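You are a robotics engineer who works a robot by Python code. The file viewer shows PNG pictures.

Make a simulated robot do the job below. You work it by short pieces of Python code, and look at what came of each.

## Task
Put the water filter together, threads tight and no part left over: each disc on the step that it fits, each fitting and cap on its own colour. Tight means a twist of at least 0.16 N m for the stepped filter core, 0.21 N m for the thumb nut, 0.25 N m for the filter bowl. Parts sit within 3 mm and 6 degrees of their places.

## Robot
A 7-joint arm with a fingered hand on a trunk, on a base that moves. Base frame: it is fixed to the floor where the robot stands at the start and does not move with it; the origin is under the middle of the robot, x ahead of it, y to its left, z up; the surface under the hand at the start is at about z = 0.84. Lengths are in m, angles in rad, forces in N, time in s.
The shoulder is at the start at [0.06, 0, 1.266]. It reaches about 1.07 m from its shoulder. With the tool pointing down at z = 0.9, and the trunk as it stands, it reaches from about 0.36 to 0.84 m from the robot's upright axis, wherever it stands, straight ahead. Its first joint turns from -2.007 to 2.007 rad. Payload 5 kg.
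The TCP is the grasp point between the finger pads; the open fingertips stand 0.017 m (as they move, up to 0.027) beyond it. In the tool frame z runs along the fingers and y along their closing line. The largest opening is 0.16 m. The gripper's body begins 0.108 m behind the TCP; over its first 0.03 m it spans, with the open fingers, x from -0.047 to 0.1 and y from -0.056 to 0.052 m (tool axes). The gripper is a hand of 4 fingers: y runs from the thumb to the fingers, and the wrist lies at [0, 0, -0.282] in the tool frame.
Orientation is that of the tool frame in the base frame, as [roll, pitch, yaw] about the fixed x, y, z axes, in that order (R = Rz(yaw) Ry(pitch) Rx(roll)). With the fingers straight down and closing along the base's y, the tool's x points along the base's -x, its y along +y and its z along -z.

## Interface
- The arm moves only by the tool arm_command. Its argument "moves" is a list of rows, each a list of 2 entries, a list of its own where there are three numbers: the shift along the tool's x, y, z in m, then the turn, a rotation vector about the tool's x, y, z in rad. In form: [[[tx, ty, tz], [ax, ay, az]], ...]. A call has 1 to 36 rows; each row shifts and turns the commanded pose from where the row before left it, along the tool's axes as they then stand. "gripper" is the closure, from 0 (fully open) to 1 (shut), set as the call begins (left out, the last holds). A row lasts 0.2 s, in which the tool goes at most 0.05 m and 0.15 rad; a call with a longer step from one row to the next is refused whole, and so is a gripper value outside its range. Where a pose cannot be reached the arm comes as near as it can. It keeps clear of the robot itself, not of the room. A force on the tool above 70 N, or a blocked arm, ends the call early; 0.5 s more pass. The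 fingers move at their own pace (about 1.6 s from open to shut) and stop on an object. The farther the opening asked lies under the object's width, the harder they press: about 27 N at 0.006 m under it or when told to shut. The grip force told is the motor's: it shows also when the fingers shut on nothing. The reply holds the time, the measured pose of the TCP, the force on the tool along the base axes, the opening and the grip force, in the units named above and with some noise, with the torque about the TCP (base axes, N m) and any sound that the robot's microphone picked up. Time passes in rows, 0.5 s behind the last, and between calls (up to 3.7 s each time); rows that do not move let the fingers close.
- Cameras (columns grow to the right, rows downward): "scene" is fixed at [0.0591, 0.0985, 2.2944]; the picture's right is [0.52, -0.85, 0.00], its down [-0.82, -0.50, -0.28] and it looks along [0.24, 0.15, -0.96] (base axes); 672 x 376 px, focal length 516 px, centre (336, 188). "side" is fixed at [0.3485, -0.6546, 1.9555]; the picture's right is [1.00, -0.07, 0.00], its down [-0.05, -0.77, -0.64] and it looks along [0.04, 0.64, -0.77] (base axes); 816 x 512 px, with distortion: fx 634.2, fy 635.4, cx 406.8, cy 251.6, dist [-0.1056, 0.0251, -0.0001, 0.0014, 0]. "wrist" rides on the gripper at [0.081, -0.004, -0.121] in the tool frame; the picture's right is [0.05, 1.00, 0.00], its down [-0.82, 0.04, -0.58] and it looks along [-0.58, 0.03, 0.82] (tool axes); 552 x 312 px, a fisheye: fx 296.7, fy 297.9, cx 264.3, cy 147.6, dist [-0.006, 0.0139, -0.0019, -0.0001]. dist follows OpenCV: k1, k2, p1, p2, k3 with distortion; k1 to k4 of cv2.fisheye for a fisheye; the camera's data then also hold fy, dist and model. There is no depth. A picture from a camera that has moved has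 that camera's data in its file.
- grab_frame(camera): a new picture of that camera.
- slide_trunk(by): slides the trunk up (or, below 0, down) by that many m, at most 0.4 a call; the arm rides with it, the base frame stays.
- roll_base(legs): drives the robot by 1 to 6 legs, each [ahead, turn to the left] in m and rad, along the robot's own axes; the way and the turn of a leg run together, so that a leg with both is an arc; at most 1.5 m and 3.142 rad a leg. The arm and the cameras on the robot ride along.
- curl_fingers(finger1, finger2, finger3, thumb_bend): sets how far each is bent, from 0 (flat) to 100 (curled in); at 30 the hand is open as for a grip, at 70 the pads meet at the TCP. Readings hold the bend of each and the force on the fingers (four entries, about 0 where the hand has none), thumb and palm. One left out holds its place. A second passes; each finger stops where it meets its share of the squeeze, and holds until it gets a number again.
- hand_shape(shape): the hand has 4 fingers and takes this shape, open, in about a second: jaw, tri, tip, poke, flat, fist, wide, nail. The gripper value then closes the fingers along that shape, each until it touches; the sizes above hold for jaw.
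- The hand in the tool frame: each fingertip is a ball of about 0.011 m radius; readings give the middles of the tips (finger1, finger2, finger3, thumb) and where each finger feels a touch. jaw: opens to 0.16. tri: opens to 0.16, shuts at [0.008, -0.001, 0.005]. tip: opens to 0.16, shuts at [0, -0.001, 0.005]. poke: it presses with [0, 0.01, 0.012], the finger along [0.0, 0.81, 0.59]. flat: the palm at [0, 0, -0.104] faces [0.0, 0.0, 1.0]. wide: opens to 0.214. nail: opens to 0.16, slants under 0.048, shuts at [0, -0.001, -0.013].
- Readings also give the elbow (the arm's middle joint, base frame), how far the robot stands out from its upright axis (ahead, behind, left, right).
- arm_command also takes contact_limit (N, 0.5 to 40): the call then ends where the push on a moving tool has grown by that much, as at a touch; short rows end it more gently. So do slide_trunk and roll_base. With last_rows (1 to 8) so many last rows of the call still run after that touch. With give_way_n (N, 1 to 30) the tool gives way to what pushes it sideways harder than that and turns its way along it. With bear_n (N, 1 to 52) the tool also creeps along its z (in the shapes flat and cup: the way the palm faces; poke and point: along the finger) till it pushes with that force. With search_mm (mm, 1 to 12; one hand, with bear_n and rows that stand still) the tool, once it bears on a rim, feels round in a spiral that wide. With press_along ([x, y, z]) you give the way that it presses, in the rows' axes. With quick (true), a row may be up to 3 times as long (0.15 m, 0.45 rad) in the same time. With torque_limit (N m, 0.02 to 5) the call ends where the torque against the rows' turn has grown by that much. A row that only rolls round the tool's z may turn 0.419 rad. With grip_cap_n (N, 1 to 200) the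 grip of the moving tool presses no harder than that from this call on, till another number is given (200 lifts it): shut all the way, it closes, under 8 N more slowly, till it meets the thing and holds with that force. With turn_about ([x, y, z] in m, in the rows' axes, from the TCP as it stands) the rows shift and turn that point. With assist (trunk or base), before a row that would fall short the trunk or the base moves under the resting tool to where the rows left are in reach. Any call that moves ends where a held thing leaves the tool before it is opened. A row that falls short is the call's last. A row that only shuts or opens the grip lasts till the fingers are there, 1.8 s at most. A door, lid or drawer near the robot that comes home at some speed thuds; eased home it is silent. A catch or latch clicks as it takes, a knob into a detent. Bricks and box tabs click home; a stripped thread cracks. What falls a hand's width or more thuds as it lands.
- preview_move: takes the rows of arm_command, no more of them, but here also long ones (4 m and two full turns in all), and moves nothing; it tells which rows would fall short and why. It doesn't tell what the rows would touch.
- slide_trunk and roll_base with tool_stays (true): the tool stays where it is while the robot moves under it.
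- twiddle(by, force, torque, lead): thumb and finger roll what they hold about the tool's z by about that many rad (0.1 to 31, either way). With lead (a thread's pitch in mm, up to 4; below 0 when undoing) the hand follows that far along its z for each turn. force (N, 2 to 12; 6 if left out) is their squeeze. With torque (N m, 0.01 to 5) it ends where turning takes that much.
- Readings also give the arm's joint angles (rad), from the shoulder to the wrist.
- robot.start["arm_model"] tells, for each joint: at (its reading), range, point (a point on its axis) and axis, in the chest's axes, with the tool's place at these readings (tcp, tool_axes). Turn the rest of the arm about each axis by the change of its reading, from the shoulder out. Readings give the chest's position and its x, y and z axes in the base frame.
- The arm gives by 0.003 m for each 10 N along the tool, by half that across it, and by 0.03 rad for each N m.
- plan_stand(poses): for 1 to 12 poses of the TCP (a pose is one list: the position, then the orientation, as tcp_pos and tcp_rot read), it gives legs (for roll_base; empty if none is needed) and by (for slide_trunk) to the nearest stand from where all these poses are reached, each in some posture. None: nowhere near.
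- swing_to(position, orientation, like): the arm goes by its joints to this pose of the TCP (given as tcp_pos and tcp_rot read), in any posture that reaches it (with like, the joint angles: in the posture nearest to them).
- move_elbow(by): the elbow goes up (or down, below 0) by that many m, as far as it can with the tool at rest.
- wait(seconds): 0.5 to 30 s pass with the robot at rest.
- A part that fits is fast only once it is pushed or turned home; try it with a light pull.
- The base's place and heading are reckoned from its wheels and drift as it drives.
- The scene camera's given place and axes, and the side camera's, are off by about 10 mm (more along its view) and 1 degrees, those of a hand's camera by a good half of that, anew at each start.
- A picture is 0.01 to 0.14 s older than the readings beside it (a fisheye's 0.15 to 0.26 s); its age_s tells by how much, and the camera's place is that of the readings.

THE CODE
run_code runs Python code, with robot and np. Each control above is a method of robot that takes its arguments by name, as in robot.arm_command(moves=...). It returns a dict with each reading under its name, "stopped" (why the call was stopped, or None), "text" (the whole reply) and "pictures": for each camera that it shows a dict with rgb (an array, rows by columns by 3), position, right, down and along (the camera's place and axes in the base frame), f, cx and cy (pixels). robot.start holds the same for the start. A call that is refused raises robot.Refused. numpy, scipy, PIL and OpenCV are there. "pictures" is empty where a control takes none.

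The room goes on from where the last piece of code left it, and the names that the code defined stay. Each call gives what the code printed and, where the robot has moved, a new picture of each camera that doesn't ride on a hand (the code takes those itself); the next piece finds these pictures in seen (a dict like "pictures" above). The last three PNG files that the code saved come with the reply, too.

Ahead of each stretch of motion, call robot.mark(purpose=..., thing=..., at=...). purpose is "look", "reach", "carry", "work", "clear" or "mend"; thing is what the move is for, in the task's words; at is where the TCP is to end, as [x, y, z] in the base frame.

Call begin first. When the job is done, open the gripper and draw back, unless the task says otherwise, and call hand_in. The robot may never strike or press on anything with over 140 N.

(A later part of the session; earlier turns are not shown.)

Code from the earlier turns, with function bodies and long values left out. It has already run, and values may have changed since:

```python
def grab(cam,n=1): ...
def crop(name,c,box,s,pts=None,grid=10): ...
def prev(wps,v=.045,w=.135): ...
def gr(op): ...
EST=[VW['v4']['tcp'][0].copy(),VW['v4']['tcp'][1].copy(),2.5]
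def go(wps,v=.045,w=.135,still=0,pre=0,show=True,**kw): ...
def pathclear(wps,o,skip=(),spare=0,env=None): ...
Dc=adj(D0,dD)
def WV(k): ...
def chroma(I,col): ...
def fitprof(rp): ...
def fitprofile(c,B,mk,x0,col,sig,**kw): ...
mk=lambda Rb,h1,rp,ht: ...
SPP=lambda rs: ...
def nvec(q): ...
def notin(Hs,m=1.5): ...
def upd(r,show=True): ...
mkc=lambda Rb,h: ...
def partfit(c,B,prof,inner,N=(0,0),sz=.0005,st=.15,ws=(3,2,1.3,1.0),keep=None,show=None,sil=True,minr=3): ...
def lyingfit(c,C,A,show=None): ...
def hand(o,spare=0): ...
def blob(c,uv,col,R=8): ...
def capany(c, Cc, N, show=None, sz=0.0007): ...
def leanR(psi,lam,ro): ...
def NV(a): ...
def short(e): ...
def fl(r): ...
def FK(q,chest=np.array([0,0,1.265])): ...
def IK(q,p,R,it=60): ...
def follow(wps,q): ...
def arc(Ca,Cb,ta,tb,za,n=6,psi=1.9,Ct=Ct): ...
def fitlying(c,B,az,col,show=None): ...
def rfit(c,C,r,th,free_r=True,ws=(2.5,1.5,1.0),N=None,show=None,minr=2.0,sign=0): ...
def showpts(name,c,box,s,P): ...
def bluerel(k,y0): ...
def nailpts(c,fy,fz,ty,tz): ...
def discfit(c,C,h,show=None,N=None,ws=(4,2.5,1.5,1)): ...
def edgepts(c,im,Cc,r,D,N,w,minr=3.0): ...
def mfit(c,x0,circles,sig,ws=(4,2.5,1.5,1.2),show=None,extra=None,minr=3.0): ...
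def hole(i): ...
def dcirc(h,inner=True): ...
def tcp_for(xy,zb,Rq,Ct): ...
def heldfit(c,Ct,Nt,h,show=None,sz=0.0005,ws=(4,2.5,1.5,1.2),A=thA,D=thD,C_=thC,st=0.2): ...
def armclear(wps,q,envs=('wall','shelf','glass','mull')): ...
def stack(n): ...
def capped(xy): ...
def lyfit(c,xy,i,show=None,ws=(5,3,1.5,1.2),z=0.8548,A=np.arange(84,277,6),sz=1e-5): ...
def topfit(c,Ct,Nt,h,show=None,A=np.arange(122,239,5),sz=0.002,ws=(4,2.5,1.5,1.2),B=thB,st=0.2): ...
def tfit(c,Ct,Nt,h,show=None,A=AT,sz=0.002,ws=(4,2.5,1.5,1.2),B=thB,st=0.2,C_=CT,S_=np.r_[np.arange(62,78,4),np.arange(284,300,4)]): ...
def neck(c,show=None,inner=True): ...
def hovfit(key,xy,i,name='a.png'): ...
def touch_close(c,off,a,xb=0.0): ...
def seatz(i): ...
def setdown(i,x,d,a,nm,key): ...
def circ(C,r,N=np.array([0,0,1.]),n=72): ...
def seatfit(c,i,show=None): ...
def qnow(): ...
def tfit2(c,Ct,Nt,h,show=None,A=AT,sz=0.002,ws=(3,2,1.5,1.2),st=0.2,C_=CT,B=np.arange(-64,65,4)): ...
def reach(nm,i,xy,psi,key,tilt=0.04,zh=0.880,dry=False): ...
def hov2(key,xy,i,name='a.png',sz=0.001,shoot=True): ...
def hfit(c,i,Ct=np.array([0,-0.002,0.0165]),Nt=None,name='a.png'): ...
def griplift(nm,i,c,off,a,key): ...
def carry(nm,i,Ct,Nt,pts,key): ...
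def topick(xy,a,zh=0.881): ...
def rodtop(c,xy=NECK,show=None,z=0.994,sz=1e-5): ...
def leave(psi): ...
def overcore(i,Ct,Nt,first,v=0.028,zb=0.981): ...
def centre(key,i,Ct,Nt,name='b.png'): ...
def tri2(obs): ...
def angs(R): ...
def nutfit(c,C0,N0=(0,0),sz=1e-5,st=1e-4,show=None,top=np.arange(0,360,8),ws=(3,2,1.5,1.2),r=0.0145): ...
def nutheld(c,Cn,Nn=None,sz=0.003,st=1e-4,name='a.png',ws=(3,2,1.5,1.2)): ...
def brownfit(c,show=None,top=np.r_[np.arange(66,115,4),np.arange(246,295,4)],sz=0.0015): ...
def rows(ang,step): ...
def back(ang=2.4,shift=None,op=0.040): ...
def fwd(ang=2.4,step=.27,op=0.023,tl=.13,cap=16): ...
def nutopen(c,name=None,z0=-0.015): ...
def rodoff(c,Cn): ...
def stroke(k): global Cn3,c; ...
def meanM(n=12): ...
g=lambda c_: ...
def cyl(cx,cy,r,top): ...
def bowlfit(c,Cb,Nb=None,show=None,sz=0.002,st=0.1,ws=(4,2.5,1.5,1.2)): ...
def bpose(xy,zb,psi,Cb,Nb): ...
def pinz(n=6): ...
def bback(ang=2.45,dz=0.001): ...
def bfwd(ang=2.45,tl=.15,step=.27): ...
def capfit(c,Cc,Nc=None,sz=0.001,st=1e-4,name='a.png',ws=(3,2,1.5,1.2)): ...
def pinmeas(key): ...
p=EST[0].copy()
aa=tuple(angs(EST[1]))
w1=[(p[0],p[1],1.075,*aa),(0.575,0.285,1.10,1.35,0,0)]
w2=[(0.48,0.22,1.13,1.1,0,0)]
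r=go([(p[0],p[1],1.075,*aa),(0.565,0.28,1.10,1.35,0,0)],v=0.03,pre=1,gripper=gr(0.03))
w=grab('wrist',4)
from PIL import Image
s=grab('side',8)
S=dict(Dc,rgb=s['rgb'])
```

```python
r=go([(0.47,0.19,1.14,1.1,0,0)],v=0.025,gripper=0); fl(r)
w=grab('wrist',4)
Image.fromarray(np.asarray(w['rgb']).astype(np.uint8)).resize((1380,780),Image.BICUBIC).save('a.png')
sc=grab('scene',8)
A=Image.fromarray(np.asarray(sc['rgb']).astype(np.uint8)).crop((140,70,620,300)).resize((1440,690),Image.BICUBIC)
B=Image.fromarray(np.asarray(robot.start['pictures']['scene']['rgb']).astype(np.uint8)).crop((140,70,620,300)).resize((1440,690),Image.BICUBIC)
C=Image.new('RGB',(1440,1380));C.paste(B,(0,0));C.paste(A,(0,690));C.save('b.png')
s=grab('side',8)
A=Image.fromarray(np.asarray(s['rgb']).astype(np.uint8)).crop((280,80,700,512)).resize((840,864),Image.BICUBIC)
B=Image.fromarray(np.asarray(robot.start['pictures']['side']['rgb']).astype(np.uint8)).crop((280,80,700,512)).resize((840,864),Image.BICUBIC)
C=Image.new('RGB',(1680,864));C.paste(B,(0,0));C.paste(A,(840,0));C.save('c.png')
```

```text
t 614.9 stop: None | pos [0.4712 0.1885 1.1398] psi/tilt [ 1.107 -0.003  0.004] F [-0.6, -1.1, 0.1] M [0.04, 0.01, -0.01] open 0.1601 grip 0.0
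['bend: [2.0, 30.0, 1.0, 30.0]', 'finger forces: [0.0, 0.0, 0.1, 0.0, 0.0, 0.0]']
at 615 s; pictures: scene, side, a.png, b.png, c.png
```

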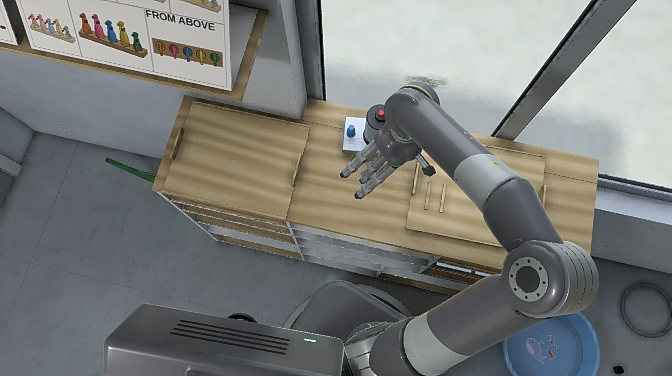

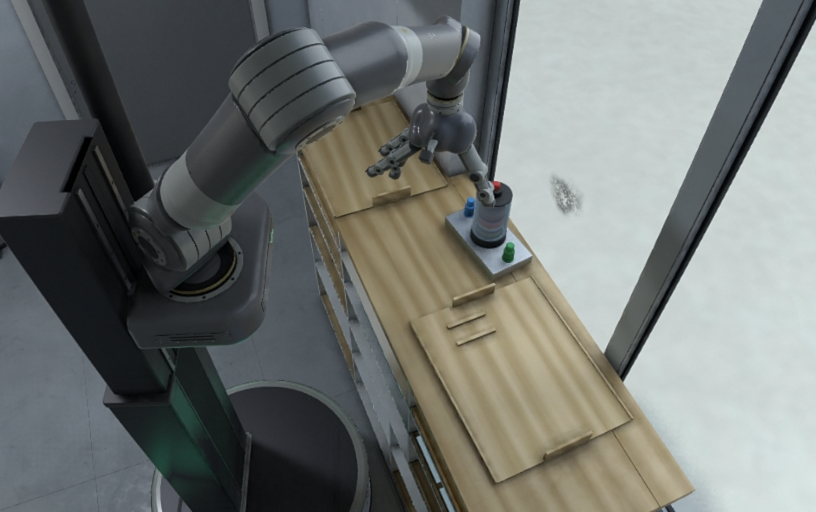

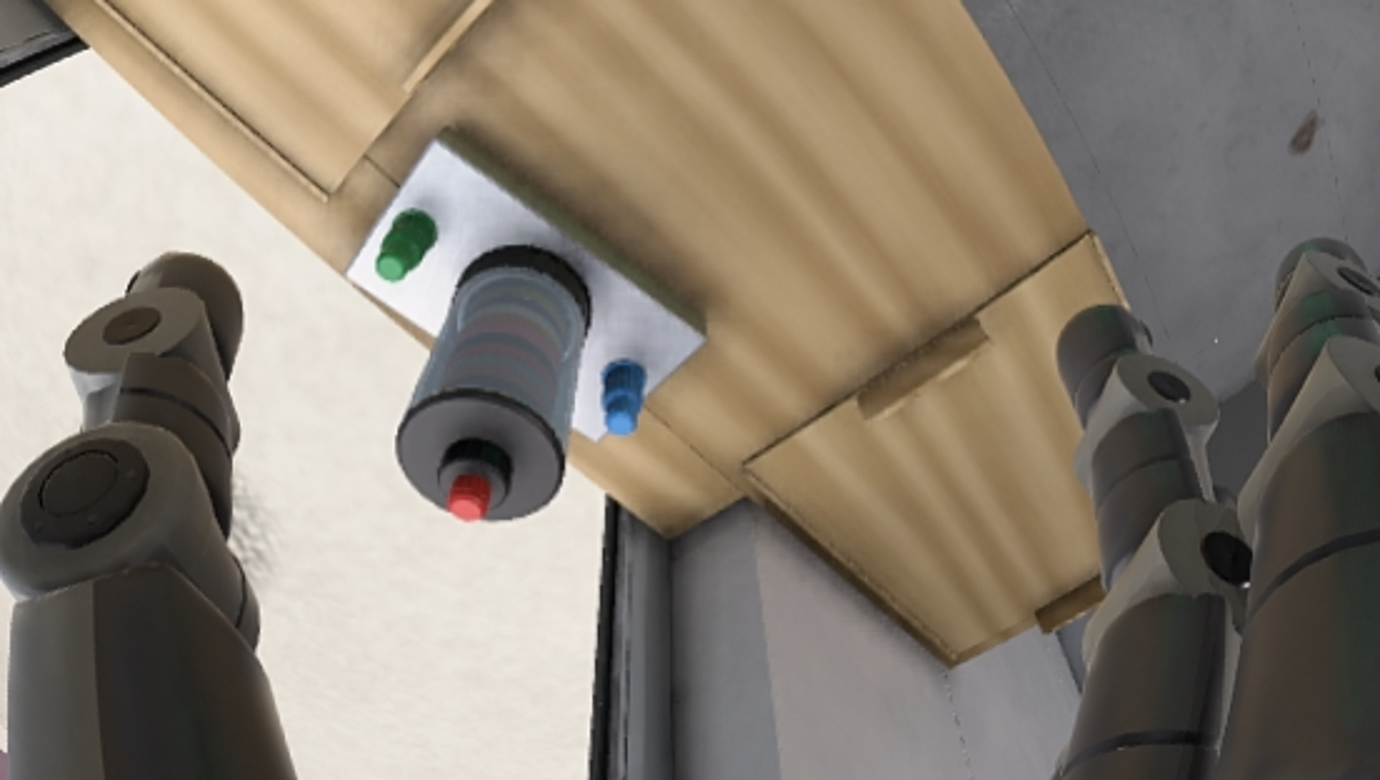

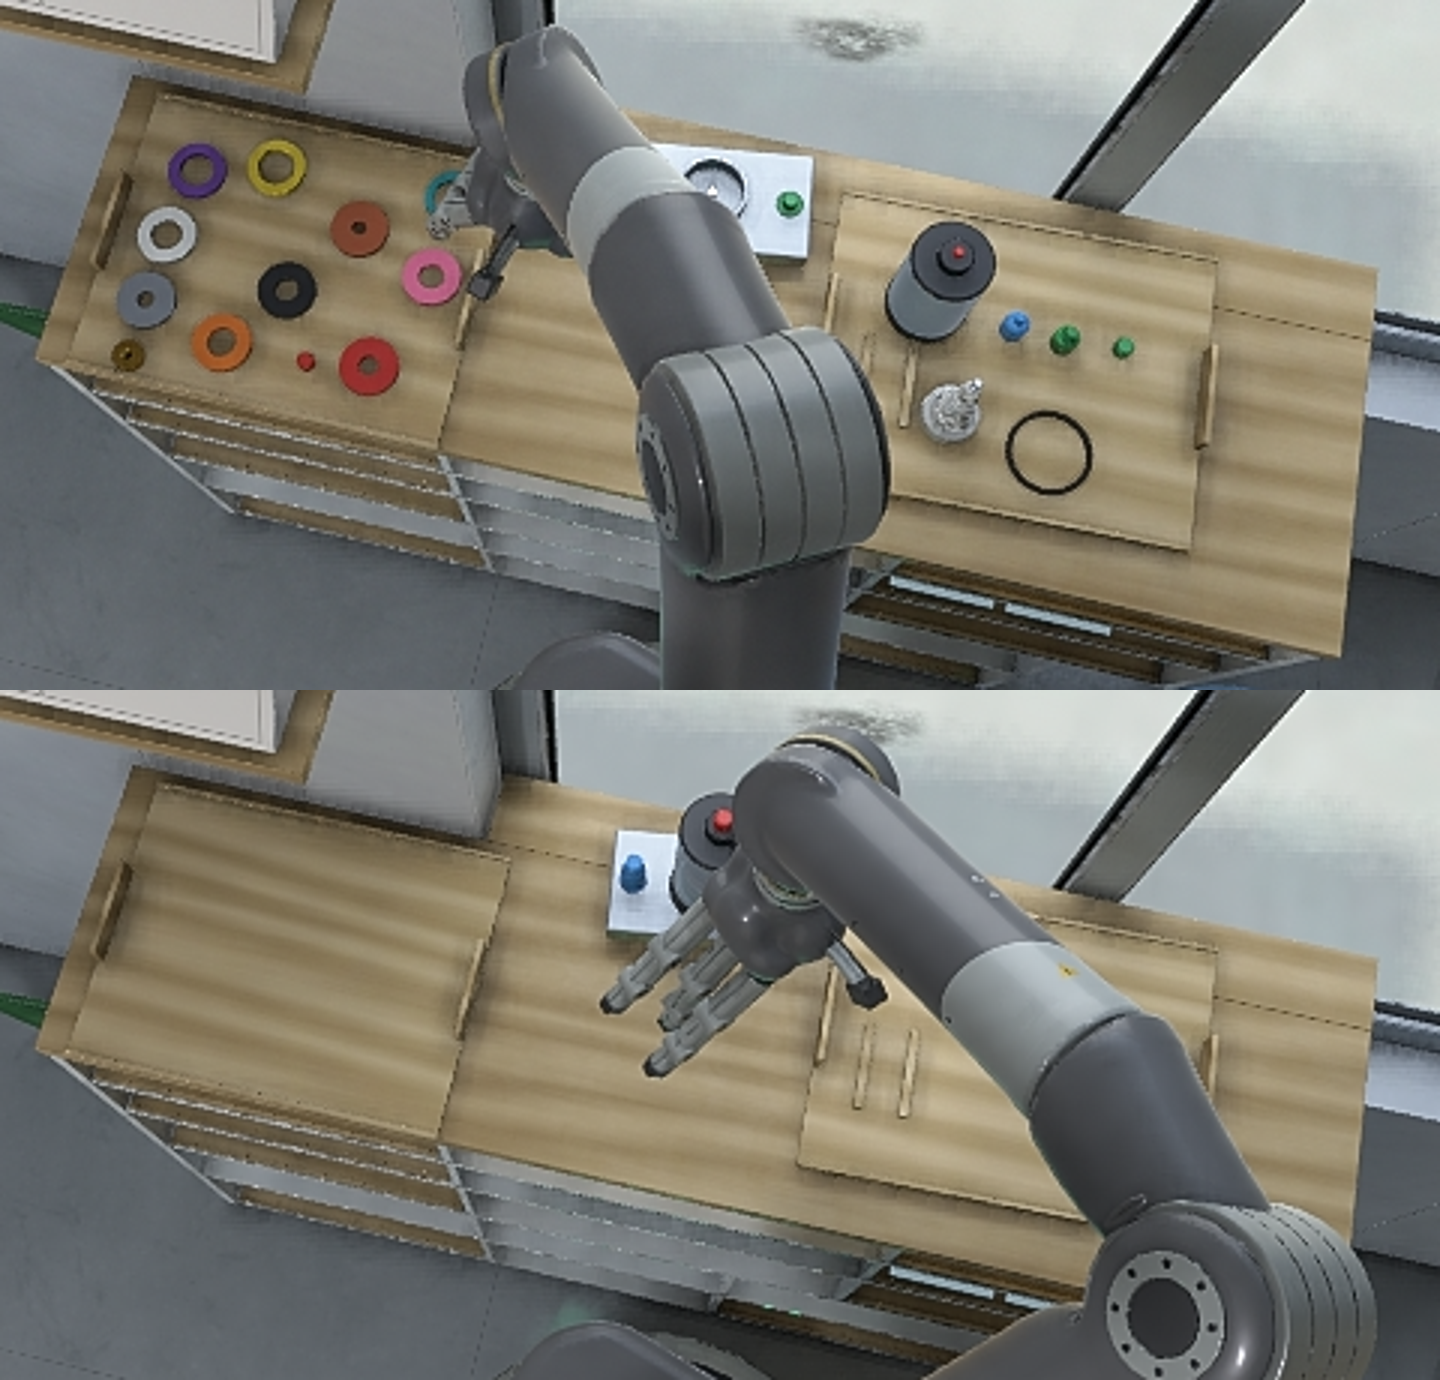

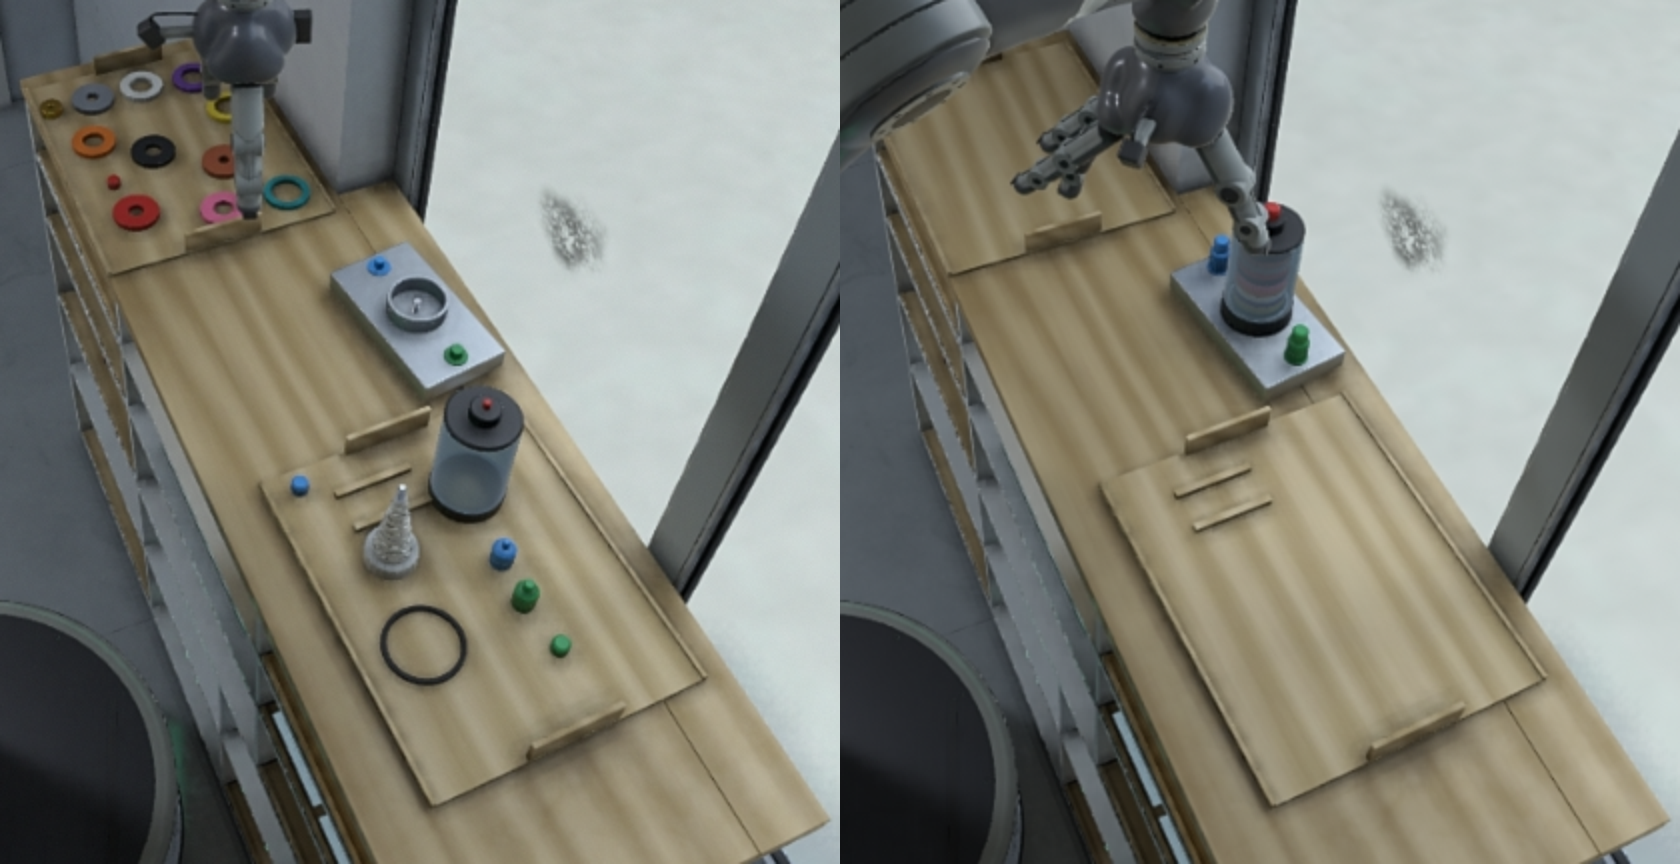

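Request:
hand_in()

```text
Handed in.
```

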